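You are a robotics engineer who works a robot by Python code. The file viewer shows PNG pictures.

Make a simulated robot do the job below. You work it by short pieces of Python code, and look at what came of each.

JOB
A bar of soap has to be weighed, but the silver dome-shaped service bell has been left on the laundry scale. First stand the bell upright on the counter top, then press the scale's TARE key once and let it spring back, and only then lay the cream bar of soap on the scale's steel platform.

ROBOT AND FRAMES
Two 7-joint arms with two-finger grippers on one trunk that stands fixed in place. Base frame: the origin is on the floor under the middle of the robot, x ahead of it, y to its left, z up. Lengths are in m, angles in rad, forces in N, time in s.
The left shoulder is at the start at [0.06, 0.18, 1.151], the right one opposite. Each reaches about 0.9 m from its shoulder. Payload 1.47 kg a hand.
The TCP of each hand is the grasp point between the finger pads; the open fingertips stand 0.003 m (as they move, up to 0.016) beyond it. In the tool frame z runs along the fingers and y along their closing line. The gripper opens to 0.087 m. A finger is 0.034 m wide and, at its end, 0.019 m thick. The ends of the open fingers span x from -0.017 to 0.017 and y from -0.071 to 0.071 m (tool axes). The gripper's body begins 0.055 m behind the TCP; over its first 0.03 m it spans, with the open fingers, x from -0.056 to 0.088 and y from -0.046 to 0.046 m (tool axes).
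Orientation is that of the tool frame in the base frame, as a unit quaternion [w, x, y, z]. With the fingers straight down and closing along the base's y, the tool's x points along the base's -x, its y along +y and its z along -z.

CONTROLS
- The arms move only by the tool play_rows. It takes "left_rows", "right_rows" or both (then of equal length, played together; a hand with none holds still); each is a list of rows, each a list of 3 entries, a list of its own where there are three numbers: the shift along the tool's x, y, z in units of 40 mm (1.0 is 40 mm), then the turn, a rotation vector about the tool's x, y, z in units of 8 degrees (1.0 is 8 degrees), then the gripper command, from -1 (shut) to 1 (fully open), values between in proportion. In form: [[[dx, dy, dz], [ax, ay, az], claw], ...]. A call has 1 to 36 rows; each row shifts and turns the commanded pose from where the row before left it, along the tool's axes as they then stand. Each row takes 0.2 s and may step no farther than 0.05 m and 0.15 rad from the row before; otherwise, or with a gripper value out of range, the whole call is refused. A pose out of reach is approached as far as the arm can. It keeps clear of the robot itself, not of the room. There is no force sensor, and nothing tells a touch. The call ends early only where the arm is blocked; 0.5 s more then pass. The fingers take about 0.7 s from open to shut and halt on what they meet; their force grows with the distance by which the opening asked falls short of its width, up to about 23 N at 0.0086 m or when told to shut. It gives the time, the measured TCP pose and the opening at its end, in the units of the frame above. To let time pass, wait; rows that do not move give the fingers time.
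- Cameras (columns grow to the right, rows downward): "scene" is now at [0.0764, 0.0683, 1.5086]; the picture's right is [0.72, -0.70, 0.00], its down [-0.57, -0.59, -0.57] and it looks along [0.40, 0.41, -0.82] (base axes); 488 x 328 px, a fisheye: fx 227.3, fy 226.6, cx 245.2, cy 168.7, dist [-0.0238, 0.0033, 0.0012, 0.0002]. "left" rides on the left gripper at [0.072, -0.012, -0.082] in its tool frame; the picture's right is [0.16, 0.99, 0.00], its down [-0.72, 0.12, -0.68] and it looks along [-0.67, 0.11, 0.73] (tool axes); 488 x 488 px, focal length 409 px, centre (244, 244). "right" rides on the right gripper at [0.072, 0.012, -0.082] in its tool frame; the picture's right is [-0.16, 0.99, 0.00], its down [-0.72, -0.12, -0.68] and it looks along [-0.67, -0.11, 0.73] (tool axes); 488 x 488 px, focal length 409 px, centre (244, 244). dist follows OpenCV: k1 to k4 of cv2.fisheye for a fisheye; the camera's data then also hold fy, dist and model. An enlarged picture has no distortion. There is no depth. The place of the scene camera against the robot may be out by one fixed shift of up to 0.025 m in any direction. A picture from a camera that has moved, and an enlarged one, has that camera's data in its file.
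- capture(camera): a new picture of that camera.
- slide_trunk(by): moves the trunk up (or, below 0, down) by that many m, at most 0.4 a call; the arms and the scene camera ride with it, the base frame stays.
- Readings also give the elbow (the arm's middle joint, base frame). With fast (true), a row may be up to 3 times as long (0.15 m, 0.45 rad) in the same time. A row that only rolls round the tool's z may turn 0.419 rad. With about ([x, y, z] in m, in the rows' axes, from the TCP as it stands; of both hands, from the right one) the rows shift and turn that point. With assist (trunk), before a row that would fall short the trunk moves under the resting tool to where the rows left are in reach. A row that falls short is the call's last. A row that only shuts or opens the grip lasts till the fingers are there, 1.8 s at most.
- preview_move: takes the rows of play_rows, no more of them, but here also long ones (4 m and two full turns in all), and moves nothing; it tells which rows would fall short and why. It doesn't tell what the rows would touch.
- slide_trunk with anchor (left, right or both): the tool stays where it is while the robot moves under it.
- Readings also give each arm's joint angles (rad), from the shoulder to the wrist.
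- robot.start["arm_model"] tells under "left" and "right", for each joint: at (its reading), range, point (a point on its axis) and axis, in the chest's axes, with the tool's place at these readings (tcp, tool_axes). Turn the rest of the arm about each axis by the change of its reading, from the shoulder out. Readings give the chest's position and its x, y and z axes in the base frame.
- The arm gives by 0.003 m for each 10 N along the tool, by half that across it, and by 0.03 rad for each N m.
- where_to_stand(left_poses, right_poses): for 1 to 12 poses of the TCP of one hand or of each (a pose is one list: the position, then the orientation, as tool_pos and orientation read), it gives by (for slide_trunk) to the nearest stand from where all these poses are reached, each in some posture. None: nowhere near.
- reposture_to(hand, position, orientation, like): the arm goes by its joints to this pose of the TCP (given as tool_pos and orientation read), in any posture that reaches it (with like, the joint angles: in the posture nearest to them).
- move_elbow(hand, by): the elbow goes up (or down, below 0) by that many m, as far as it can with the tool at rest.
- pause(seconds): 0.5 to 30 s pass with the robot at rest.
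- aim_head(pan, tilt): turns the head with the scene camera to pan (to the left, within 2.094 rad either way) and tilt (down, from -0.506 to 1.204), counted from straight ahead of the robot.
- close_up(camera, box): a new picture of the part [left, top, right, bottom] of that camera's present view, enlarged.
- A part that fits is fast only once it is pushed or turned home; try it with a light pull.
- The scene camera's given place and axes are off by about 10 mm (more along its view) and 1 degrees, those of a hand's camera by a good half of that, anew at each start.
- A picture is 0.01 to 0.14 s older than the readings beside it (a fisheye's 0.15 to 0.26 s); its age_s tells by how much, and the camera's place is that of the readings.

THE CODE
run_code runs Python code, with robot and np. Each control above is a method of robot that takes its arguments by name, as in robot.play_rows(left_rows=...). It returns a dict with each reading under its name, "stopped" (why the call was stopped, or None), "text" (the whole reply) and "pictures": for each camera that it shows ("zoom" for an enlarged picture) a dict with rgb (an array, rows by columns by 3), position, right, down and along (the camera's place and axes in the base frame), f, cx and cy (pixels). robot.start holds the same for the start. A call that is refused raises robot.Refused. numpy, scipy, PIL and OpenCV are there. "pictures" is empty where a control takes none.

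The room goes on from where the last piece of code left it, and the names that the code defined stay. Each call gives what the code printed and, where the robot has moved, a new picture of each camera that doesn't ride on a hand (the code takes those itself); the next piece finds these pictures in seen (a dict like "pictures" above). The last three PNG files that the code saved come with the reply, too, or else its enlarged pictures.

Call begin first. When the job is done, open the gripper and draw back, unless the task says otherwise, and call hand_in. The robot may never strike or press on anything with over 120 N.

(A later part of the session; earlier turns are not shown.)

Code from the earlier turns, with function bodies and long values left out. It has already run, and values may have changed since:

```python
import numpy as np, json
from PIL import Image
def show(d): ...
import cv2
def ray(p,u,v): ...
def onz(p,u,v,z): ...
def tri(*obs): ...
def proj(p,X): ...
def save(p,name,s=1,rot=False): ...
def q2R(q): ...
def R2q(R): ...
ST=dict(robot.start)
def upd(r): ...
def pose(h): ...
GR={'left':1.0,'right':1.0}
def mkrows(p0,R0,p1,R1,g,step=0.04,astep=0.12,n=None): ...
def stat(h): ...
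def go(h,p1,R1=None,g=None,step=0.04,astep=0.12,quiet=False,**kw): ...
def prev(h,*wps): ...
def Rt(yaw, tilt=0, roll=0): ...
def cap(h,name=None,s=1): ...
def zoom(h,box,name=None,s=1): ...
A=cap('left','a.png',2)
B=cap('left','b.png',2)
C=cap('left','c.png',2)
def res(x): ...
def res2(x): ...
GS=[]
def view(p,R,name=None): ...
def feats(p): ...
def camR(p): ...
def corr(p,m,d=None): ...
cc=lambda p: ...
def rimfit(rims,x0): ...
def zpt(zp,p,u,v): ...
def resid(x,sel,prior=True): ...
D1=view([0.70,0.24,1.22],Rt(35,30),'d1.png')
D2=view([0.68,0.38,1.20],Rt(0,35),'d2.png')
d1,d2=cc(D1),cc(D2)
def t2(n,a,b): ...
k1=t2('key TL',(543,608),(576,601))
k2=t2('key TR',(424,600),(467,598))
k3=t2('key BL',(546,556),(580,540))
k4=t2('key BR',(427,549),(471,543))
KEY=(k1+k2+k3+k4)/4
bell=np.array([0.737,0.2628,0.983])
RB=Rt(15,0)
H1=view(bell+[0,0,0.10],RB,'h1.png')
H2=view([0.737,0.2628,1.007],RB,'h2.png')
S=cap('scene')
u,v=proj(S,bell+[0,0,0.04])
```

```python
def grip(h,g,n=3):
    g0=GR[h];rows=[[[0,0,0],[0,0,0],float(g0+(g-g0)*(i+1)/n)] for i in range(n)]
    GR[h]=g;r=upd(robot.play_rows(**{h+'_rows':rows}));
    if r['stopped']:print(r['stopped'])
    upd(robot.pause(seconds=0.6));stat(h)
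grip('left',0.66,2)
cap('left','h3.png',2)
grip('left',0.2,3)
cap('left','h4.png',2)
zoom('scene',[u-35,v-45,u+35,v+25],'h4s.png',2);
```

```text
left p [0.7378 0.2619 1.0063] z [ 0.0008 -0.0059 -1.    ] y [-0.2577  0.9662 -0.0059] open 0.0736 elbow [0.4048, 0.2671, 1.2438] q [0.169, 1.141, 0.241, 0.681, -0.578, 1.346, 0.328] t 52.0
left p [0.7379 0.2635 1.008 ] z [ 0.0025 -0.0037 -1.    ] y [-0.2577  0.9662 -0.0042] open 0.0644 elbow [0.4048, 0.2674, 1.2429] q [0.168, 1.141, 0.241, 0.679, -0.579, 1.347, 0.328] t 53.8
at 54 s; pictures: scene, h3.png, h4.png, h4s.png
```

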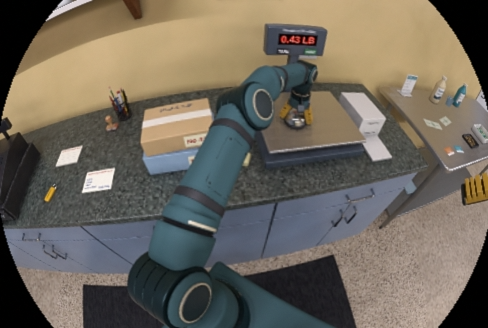

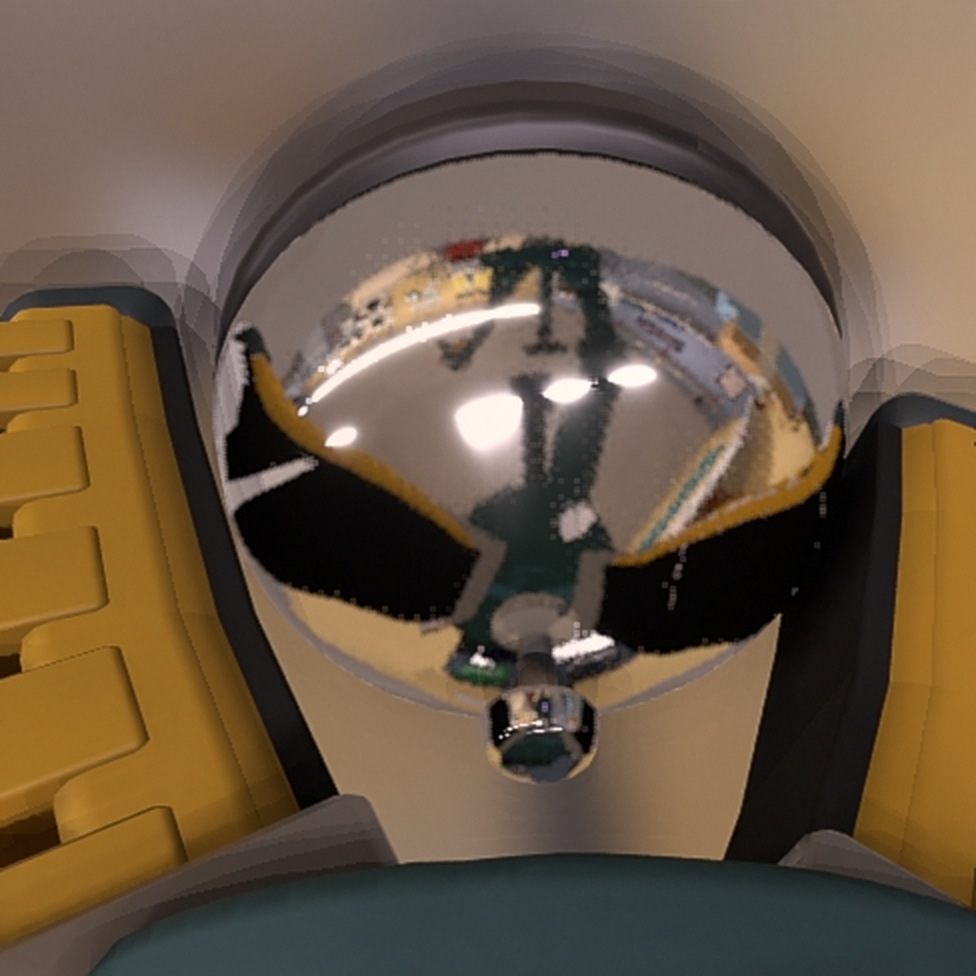

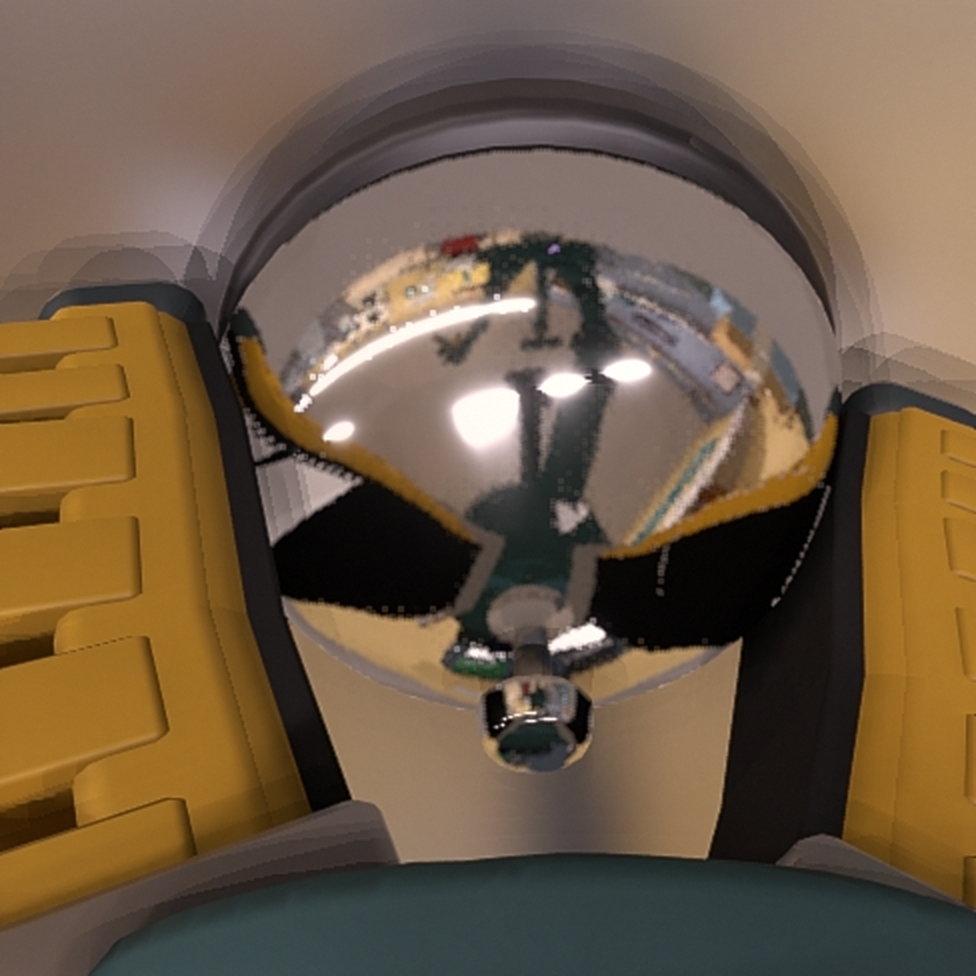

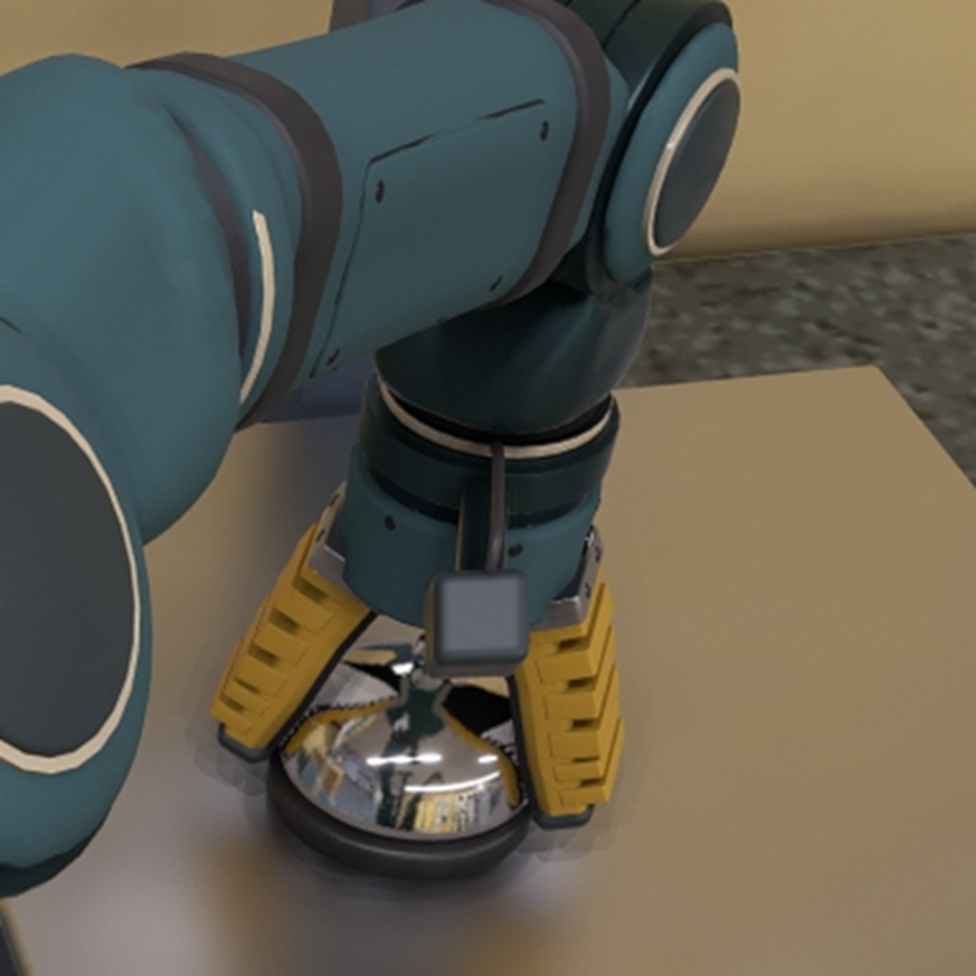

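```python
p,R=pose('left')
go('left',p+[0,0,0.012],R,step=0.004)
cap('left','h5.png',1)
upd(robot.pause(seconds=1.5));stat('left')
cap('left','h6.png',2)
zoom('scene',[u-45,v-85,u+45,v+25],'h6s.png',2);
```

```text
left p [0.738  0.2641 1.0204] z [ 0.0025 -0.0037 -1.    ] y [-0.2577  0.9662 -0.0042] open 0.0635 elbow [0.4038, 0.2643, 1.2476] q [0.162, 1.131, 0.241, 0.668, -0.574, 1.368, 0.325] t 55.0
left p [0.7381 0.2641 1.0201] z [ 0.0025 -0.0037 -1.    ] y [-0.2577  0.9662 -0.0042] open 0.0635 elbow [0.4038, 0.2643, 1.2476] q [0.162, 1.131, 0.241, 0.668, -0.574, 1.368, 0.325] t 56.5
at 56 s; pictures: scene, h5.png, h6.png, h6s.png
```

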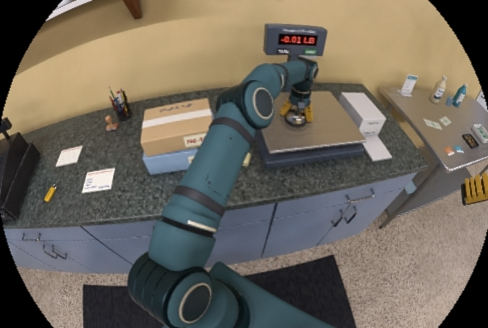

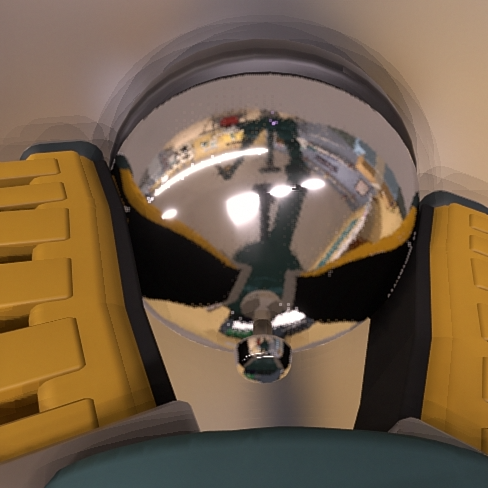

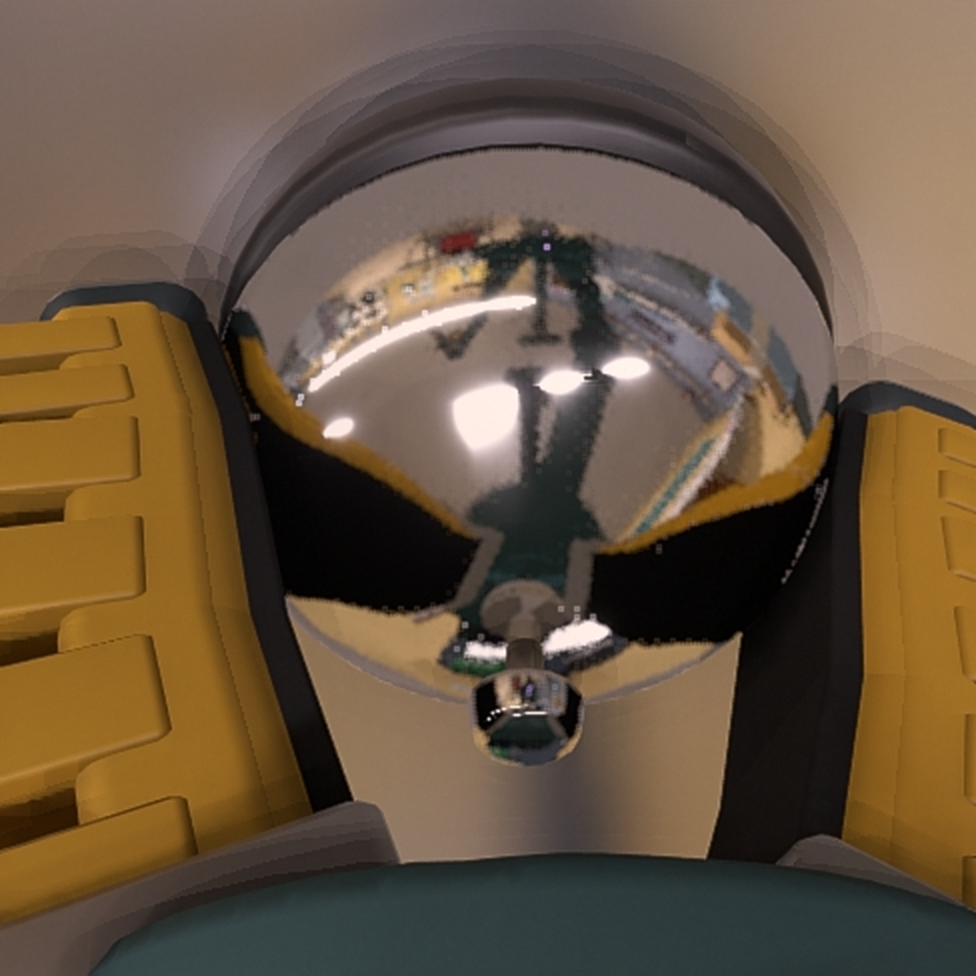

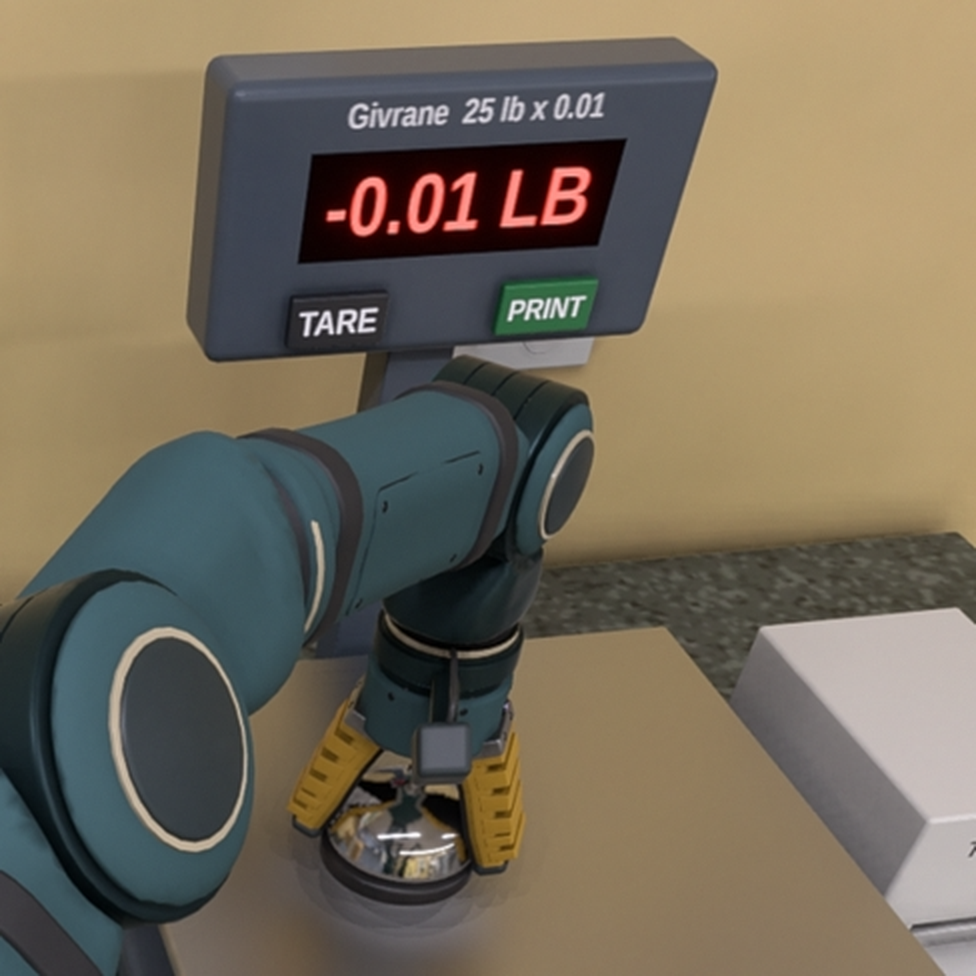

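```python
nC=np.array([0.7115,0.7027,0]);tC=np.array([-0.7027,0.7115,0])
def C3(n,t,z): return nC*n+tC*t+np.array([0,0,z])
RP=Rt(40,0)
prev('left',([0.73,0.263,1.04],RB),(C3(0.53,-0.15,1.04),Rt(30,0)),(C3(0.535,0.05,0.97),RP),(C3(0.535,0.05,0.926),RP))
go('left',[0.73,0.263,1.04],RB,step=0.01)
go('left',C3(0.53,-0.15,1.04),Rt(30,0),step=0.018)
cap('left','i1.png',1)
go('left',C3(0.535,0.05,0.975),RP,step=0.018)
I2=cap('left','i2.png',2)
```

```text
every row is in reach
left p [0.7289 0.2622 1.0393] z [ 0.0025 -0.0037 -1.    ] y [-0.2577  0.9662 -0.0042] open 0.0635 elbow [0.3946, 0.2708, 1.2713] q [0.159, 1.065, 0.241, 0.749, -0.569, 1.361, 0.346] t 57.4
left p [0.4834 0.266  1.0415] z [-0.0019 -0.0005 -1.    ] y [-0.5019  0.8649  0.0005] open 0.0635 elbow [0.2235, 0.3254, 1.4426] q [0.274, 0.379, 0.18, 2.007, -0.586, 0.813, 0.836] t 60.7
left p [0.3449 0.4114 0.9762] z [-0.0014  0.0038 -1.    ] y [-0.6446  0.7645  0.0038] open 0.0635 elbow [0.1591, 0.3678, 1.4485] q [0.658, 0.243, 0.026, 2.262, -0.628, 0.506, 0.599] t 63.5
at 63 s; pictures: scene, i1.png, i2.png
```

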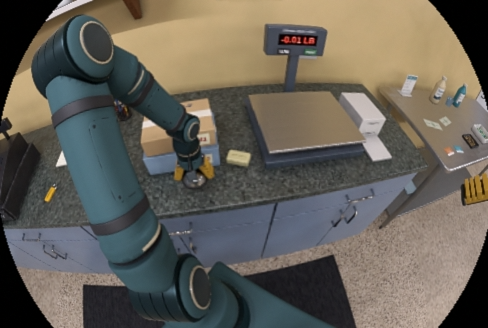

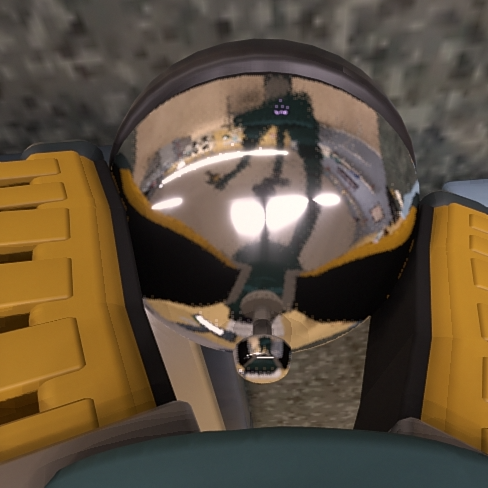

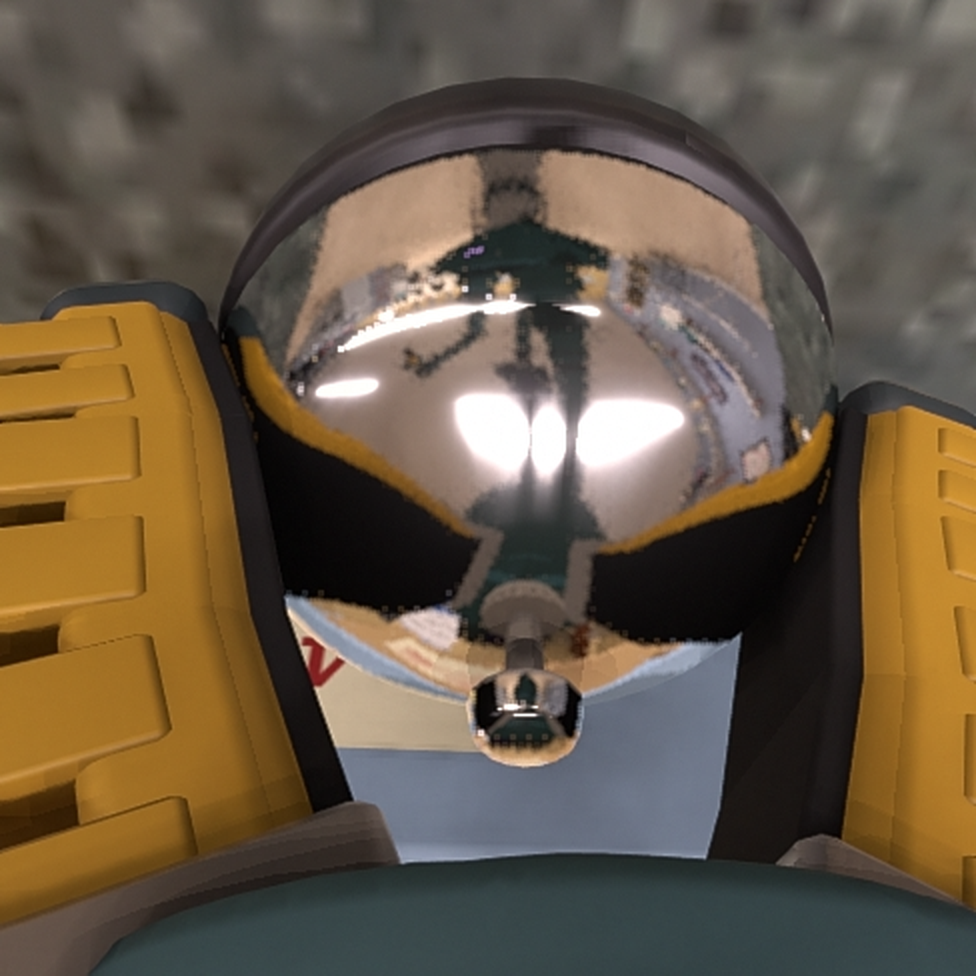

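```python
def rel(h,dw,n=1,settle=0.5):
    p,R=pose(h);d=R.T@np.array(dw,float)/n/0.04
    r=upd(robot.play_rows(**{h+'_rows':[[[float(a) for a in d],[0,0,0],float(GR[h])]]*n}))
    if r['stopped']:print('STOPPED',r['stopped'])
    if settle: upd(robot.pause(seconds=settle))
    return r
def gray(p): return cv2.cvtColor(p['rgb'],cv2.COLOR_RGB2GRAY).astype(np.float32)
def shift(a,b,box):
    l,t,r_,bt=box;A_=gray(a)[t:bt,l:r_];B_=gray(b)[t:bt,l:r_]
    w=np.eye(2,3,dtype=np.float32)
    try: _,w=cv2.findTransformECC(A_,B_,w,cv2.MOTION_TRANSLATION,(3,100,1e-5),None,3)
    except Exception as e: return None
    return w[:,2].round(2)
go('left',C3(0.535,0.05,0.937),RP,step=0.01)
upd(robot.pause(seconds=0.5))
last=cap('left')
for i in range(5):
    rel('left',[0,0,-0.002]);c=cap('left')
    print(ST['left_tool_pos'],ST['left_opening'],'knob',shift(last,c,(230,320,300,392)),'counter',shift(last,c,(10,10,110,110)),shift(last,c,(400,10,480,130)))
    last=c
save(c,'j1.png',2)
```

```text
left p [0.3465 0.4115 0.9363] z [-0.0033  0.0031 -1.    ] y [-0.6446  0.7645  0.0044] open 0.0635 elbow [0.1896, 0.3806, 1.4283] q [0.63, 0.351, -0.038, 2.257, -0.723, 0.405, 0.684] t 64.8
[0.346, 0.4099, 0.9349] 0.0635 knob [ 0.03 -0.02] counter [1.54 6.45] [3.31 6.13]
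[0.3465, 0.411, 0.9334] 0.0635 knob [ 0.   -0.01] counter [-1.98  1.72] [1.43 1.69]
[0.3455, 0.4098, 0.9301] 0.0635 knob [-0.03 -0.02] counter [-2.93  3.77] [1.31 3.95]
[0.345, 0.4111, 0.9301] 0.063 knob [-0.37 -1.01] counter [-4.21  2.75] [2.03 2.95]
[0.3442, 0.4092, 0.9269] 0.063 knob [ 0.03 -0.  ] counter [-3.13  3.09] [3.31 3.37]
at 71 s; pictures: scene, j1.png
```

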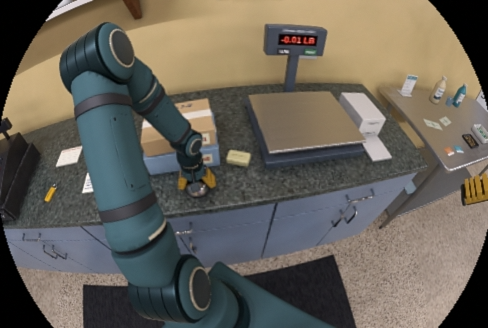

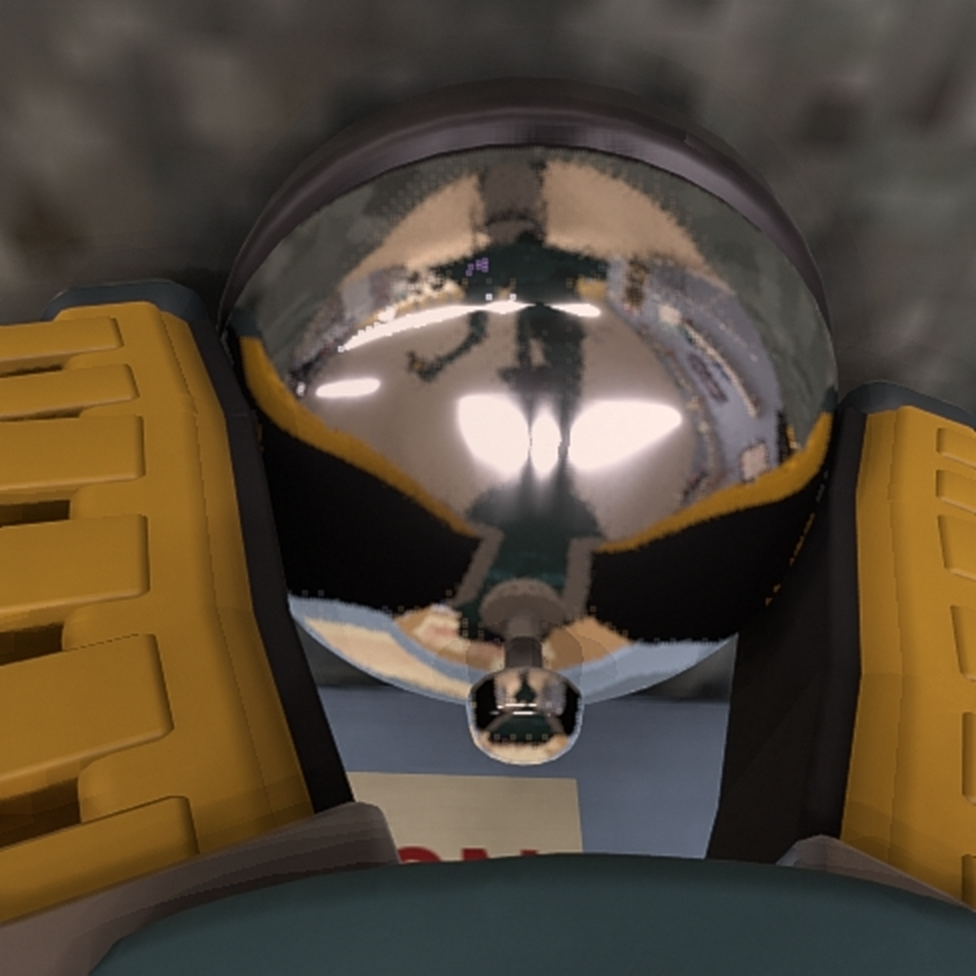

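```python
for i in range(3):
    rel('left',[0,0,-0.0015]);c=cap('left')
    a=shift(last,c,(230,320,300,392));b=shift(last,c,(10,10,110,110));d=shift(last,c,(400,10,480,130))
    print(ST['left_tool_pos'],ST['left_opening'],'knob',a,'counter',b,d)
    last=c
    if abs(a[1])>0.5 or (b[1]+d[1])/2<1.2: break
save(c,'j1.png',2)
S=cap('scene');u,v=proj(S,pose('left')[0]);zoom('scene',[u-30,v-30,u+30,v+30],'j2.png',2);
```

```text
[0.3441, 0.4091, 0.9264] 0.0631 knob [0.64 0.39] counter [0.14 0.51] [1.22 1.56]
at 72 s; pictures: scene, j1.png, j2.png
```

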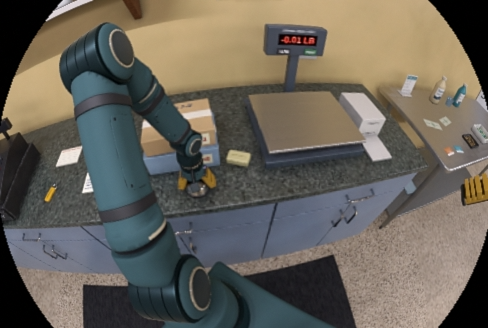

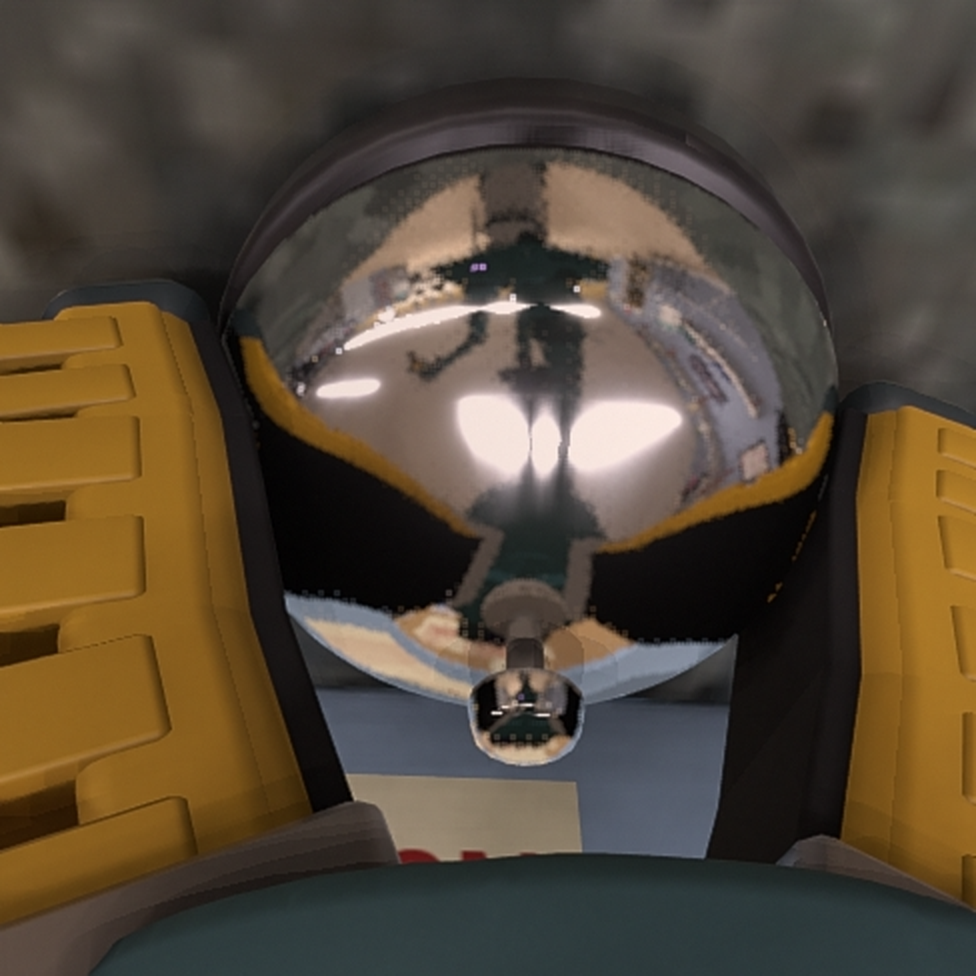

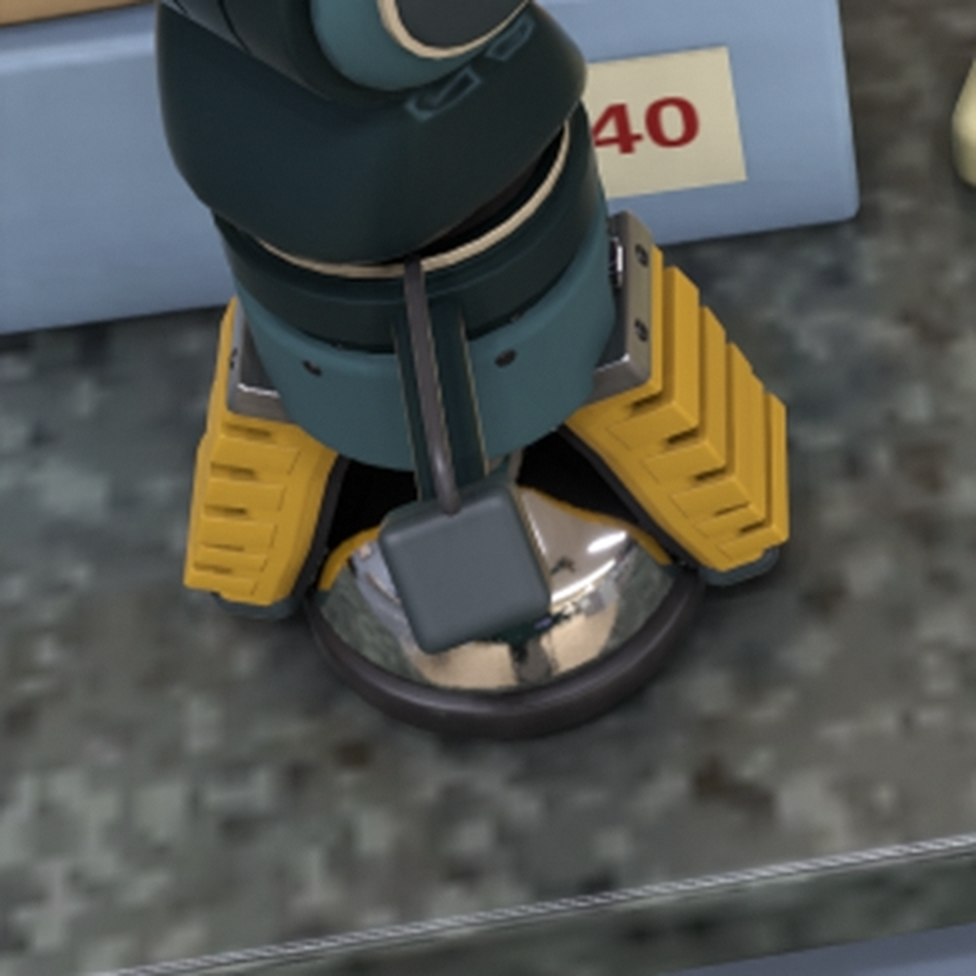

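```python
grip('left',0.6,3);grip('left',1.0,3)
c=cap('left','k1.png',1);print(shift(last,c,(230,320,300,392)))
p,R=pose('left')
go('left',p+[0,0,0.08],R,step=0.015)
go('left',C3(0.50,0.0,1.12),Rt(40,0),step=0.03)
S=cap('scene');u,v=proj(S,p);zoom('scene',[u-50,v-50,u+50,v+50],'j2.png',2);
```

```text
left p [0.3445 0.4108 0.9247] z [ 0.007  -0.0017 -1.    ] y [-0.6445  0.7645 -0.0058] open 0.0711 elbow [0.1972, 0.3885, 1.4196] q [0.627, 0.382, -0.058, 2.258, -0.742, 0.368, 0.702] t 74.0
left p [0.3445 0.4108 0.9247] z [ 0.007  -0.0017 -1.    ] y [-0.6445  0.7645 -0.0058] open 0.0866 elbow [0.1972, 0.3885, 1.4196] q [0.627, 0.382, -0.058, 2.258, -0.742, 0.368, 0.702] t 76.0
[3.36 2.94]
left p [0.3456 0.4103 1.0056] z [ 0.0051 -0.0024 -1.    ] y [-0.6445  0.7645 -0.0051] open 0.0866 elbow [0.1382, 0.3562, 1.4651] q [0.656, 0.175, 0.042, 2.253, -0.55, 0.574, 0.527] t 77.8
left p [0.3576 0.3519 1.1196] z [-0.0051  0.0024 -1.    ] y [-0.6363  0.7714  0.0051] open 0.0866 elbow [0.0781, 0.308, 1.4925] q [0.508, -0.059, 0.161, 2.218, -0.415, 0.908, 0.592] t 79.3
at 79 s; pictures: scene, k1.png, j2.png
```

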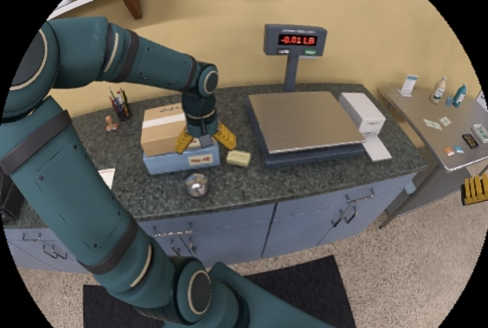

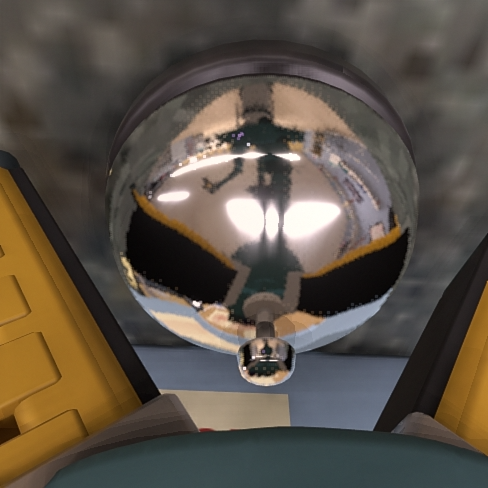

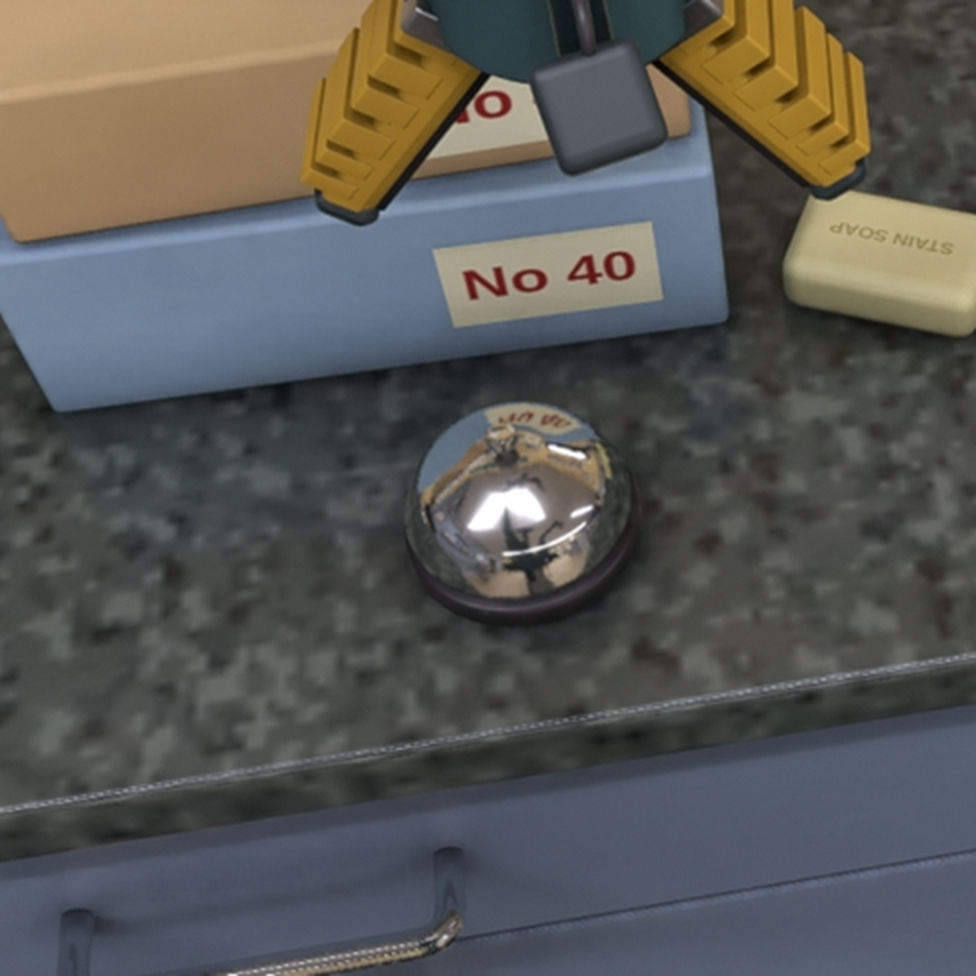

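```python
nK=np.array([np.cos(np.radians(46)),np.sin(np.radians(46)),0])
for yaw,tilt in [(46,90),(40,90),(35,90),(30,90),(40,80)]:
    R=Rt(yaw,tilt);print(yaw,tilt)
    pk=KEY-R[:,2]*0.014
    prev('left',([0.55,0.25,1.18],Rt(30,30)),([0.70,0.28,1.185],Rt(30,70)),(pk-nK*0.06,R),(pk,R),(pk+nK*0.012,R))
```

```text
46 90
left hand would fall short: row 5 (row 5: the arm is stretched; short by 0.005 m and 0.0 rad; no clear posture reaches the last pose from here; with assist the robot looks for a place from which the rows are in reach)
40 90
every row is in reach
35 90
every row is in reach
30 90
every row is in reach
40 80
every row is in reach
at 79 s; pictures: scene
```

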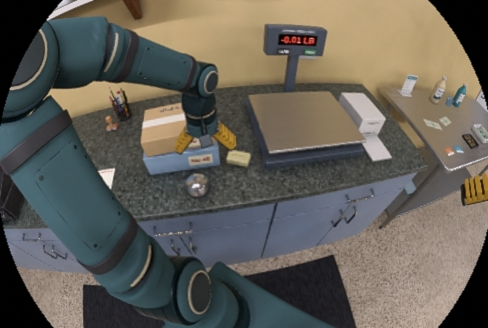

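```python
RK=Rt(36,90)
go('left',[0.45,0.28,1.19],Rt(35,10),g=-1)
go('left',[0.60,0.27,1.19],Rt(30,35))
go('left',[0.74,0.30,1.19],Rt(32,70))
pk=KEY-RK[:,2]*0.014
K1=view(pk-nK*0.06,RK,'k1.png')
print([proj(cc(K1),k)*2 for k in (k1,k2,k3,k4)])
S=cap('scene');u,v=proj(S,KEY);zoom('scene',[u-40,v-40,u+40,v+40],'k2.png',2);
```

```text
left p [0.4464 0.2787 1.1873] z [ 0.1386  0.0966 -0.9856] y [-0.5794  0.8151 -0.0016] open 0.0 elbow [0.1074, 0.3046, 1.491] q [0.332, 0.024, 0.342, 2.032, -0.545, 1.012, 0.88] t 80.5
left p [0.6032 0.269  1.1931] z [ 0.4953  0.2894 -0.8191] y [-0.4979  0.8672  0.0054] open 0.0 elbow [0.203, 0.3116, 1.4591] q [0.215, 0.307, 0.36, 1.812, -1.147, 0.84, 1.25] t 81.8
left p [0.7399 0.3014 1.1896] z [ 0.7994  0.4957 -0.3394] y [-0.5276  0.8495 -0.0017] open 0.0 elbow [0.2986, 0.2915, 1.4062] q [0.101, 0.6, 0.171, 1.627, -2.136, 0.834, 2.026] t 83.4
left p [0.8424 0.3639 1.1833] z [0.809  0.5878 0.0036] y [-0.5878  0.809  -0.0027] open 0.0 elbow [0.3759, 0.2812, 1.3071] q [0.138, 0.948, 0.096, 1.122, -2.496, 0.885, 2.21] t 85.2
[array([681.2562, 327.9043]), array([432.422, 269.363]), array([720.5613, 222.5736]), array([441.5372, 156.774 ])]
at 85 s; pictures: scene, k1.png, k2.png
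```

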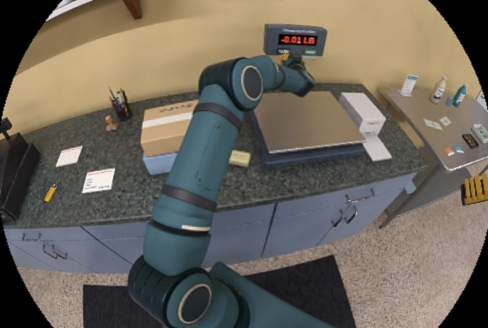

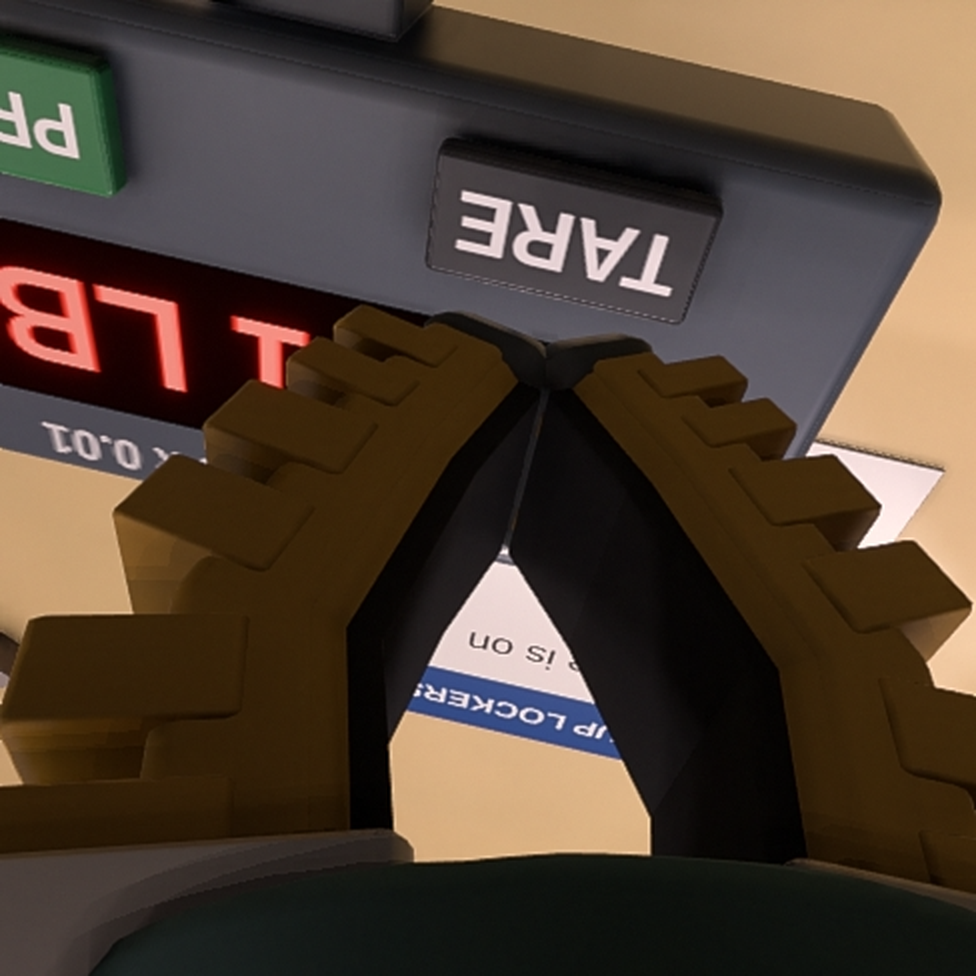

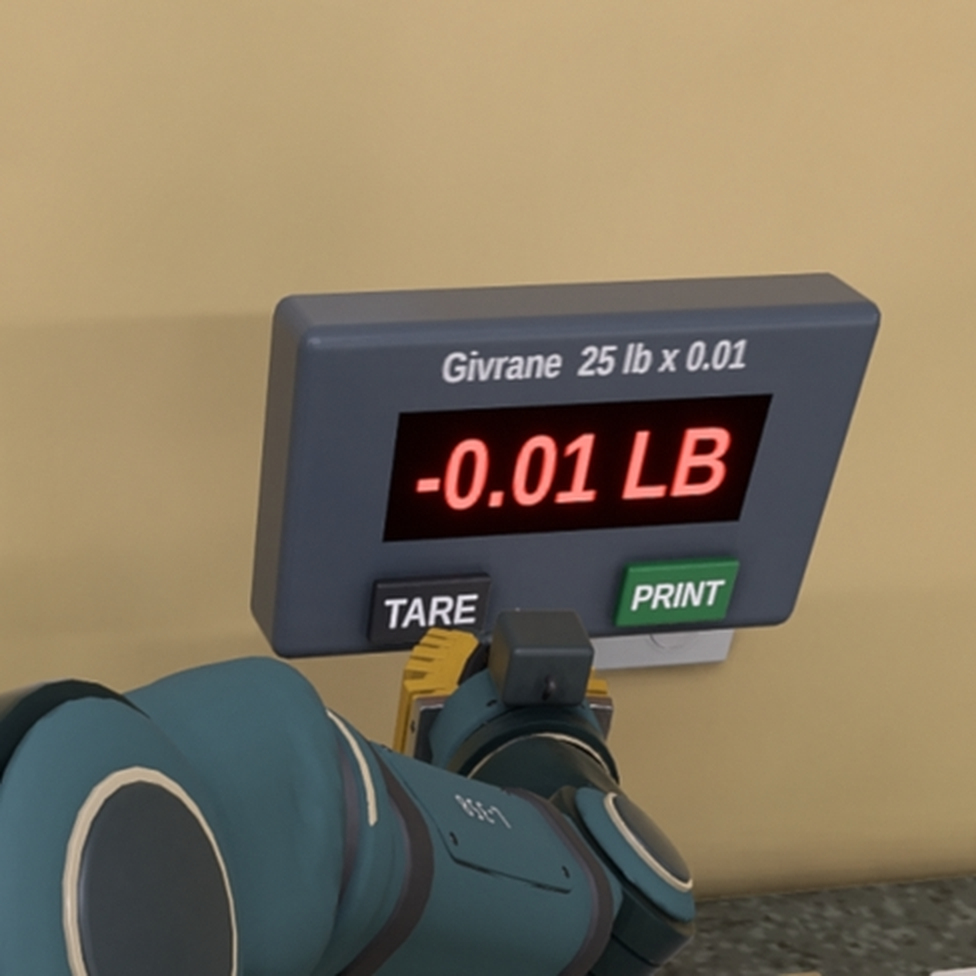

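```python
K2=view(pk-nK*0.012,RK,'k1.png')
print([proj(cc(K2),k)*2 for k in (k1,k2,k3,k4)])
zoom('left',[170,110,370,310],'k3.png',2)
zoom('scene',[u-25,v-30,u+25,v+20],'k2.png',2);
```

```text
left p [0.8801 0.3991 1.1855] z [ 0.8082  0.5888 -0.0049] y [-0.5889  0.8082 -0.0014] open 0.0 elbow [0.3989, 0.2766, 1.2634] q [0.166, 1.08, 0.094, 0.808, -2.417, 0.716, 2.077] t 86.5
[array([692.0182, 480.3496]), array([371.8164, 404.9649]), array([745.1719, 360.5108]), array([375.9258, 273.1264])]
at 86 s; pictures: scene, k1.png, k3.png, k2.png
```

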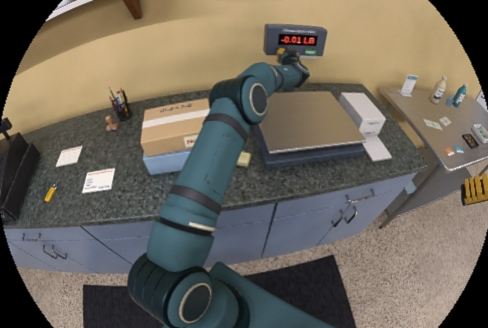

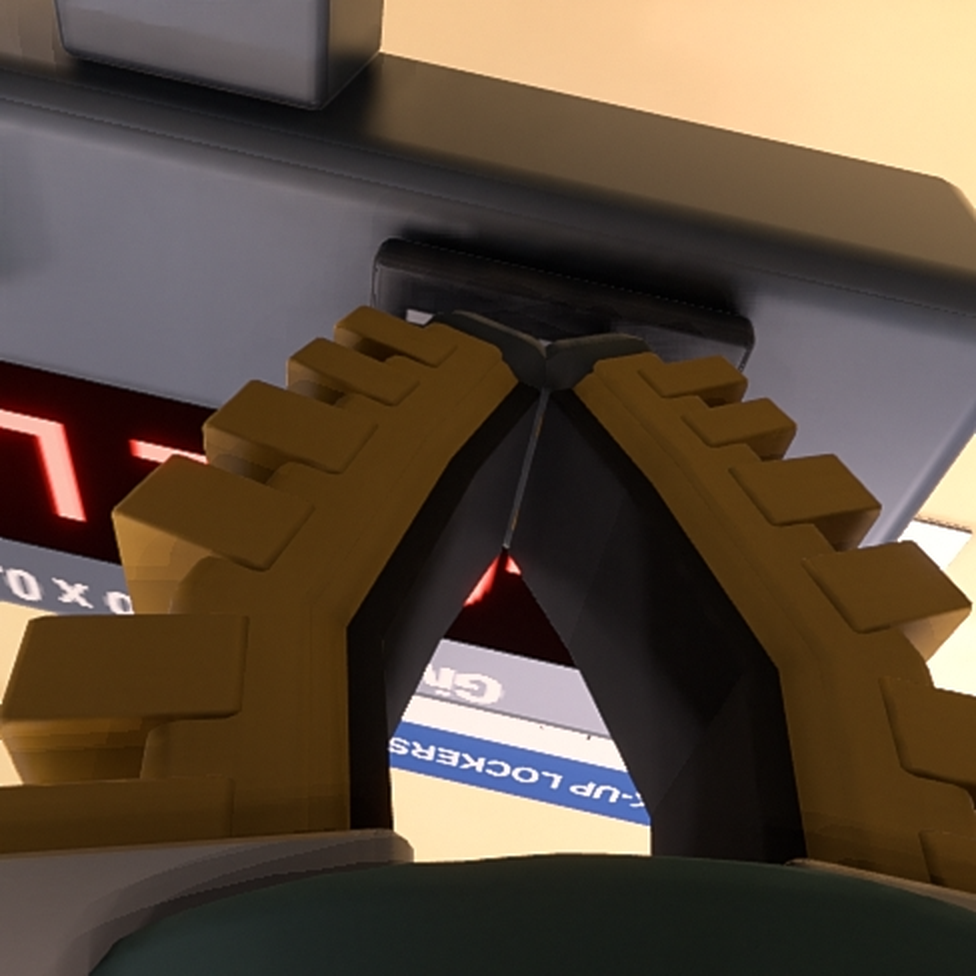

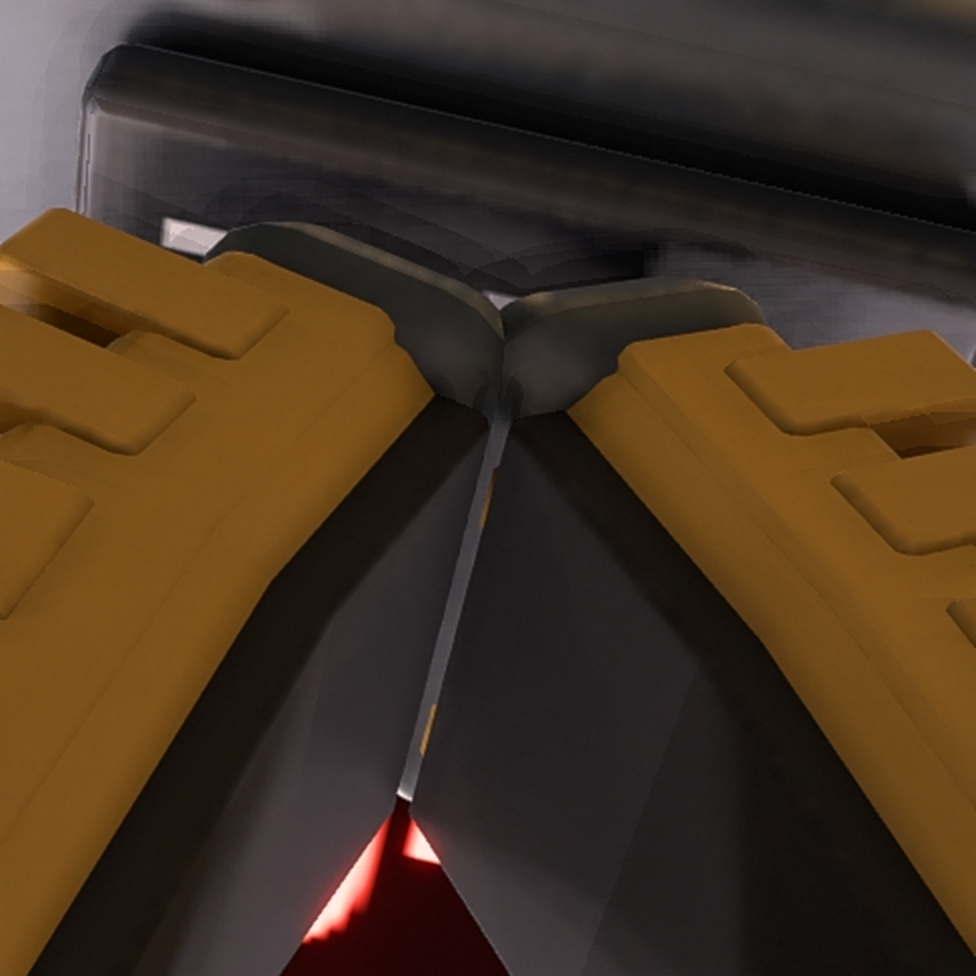

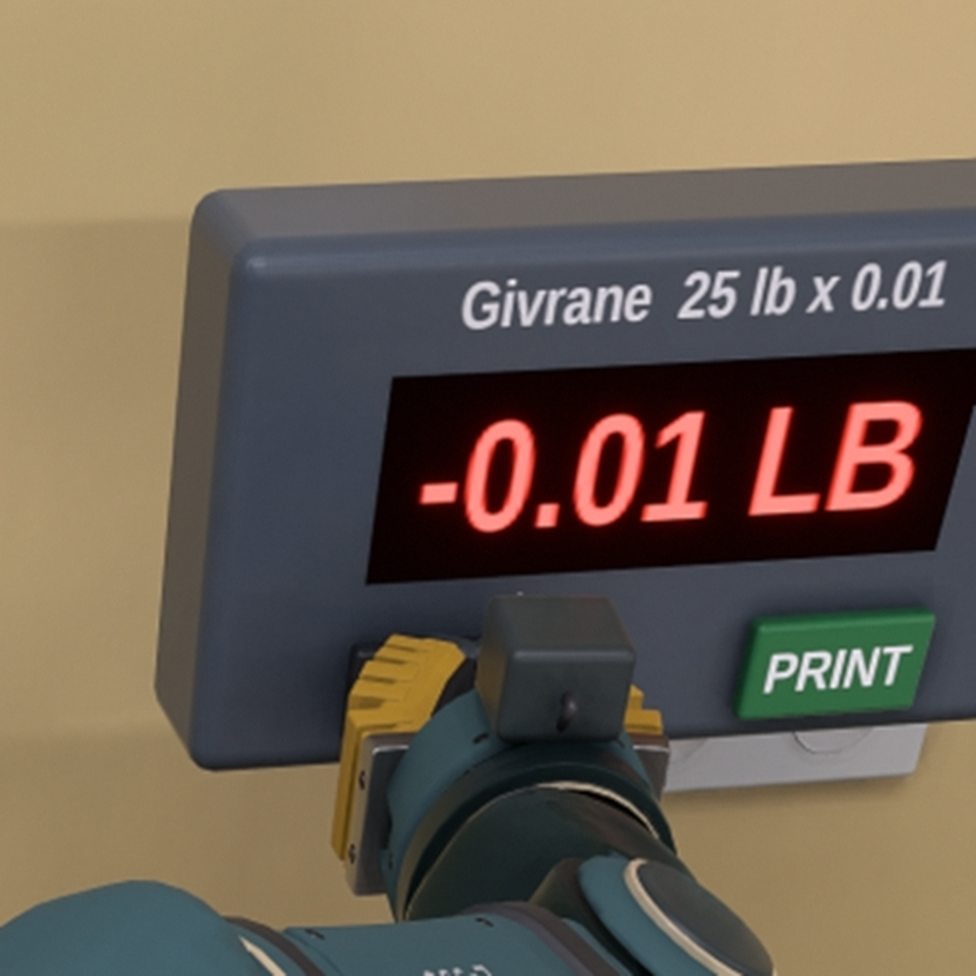

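```python
boxS=[u-25,v-30,u+25,v+20]
def redmask(z):
    a=z['rgb'].astype(int)[170:295,180:488];return (a[...,0]>200)&(a[...,0]-a[...,2]>60)
ref=redmask(zoom('scene',boxS));tiles=[]
def presstep(d):
    rel('left',nK*d);z=zoom('scene',boxS);h=zoom('left',[160,90,400,250])
    ch=(redmask(z)^ref).sum();p,R=pose('left')
    print('depth',round(float((p-pk)@nK),4),p,'change',ch,ST['left_opening'])
    tiles.append(np.vstack([cv2.resize(z['rgb'],(330,330)),cv2.resize(h['rgb'],(330,330))]));return ch
for d in [0.004,0.002,0.002,0.002,0.002]:
    if presstep(d)>600: break
Image.fromarray(np.hstack(tiles)).save('m.png')
```

```text
depth -0.0057 [0.883  0.4025 1.1858] change 207 0.0
depth -0.0042 [0.8835 0.4041 1.1871] change 152 0.0
depth -0.0047 [0.8834 0.4035 1.1873] change 235 0.0
depth -0.0011 [0.8856 0.4064 1.1875] change 5222 0.0
at 91 s; pictures: scene, m.png
```

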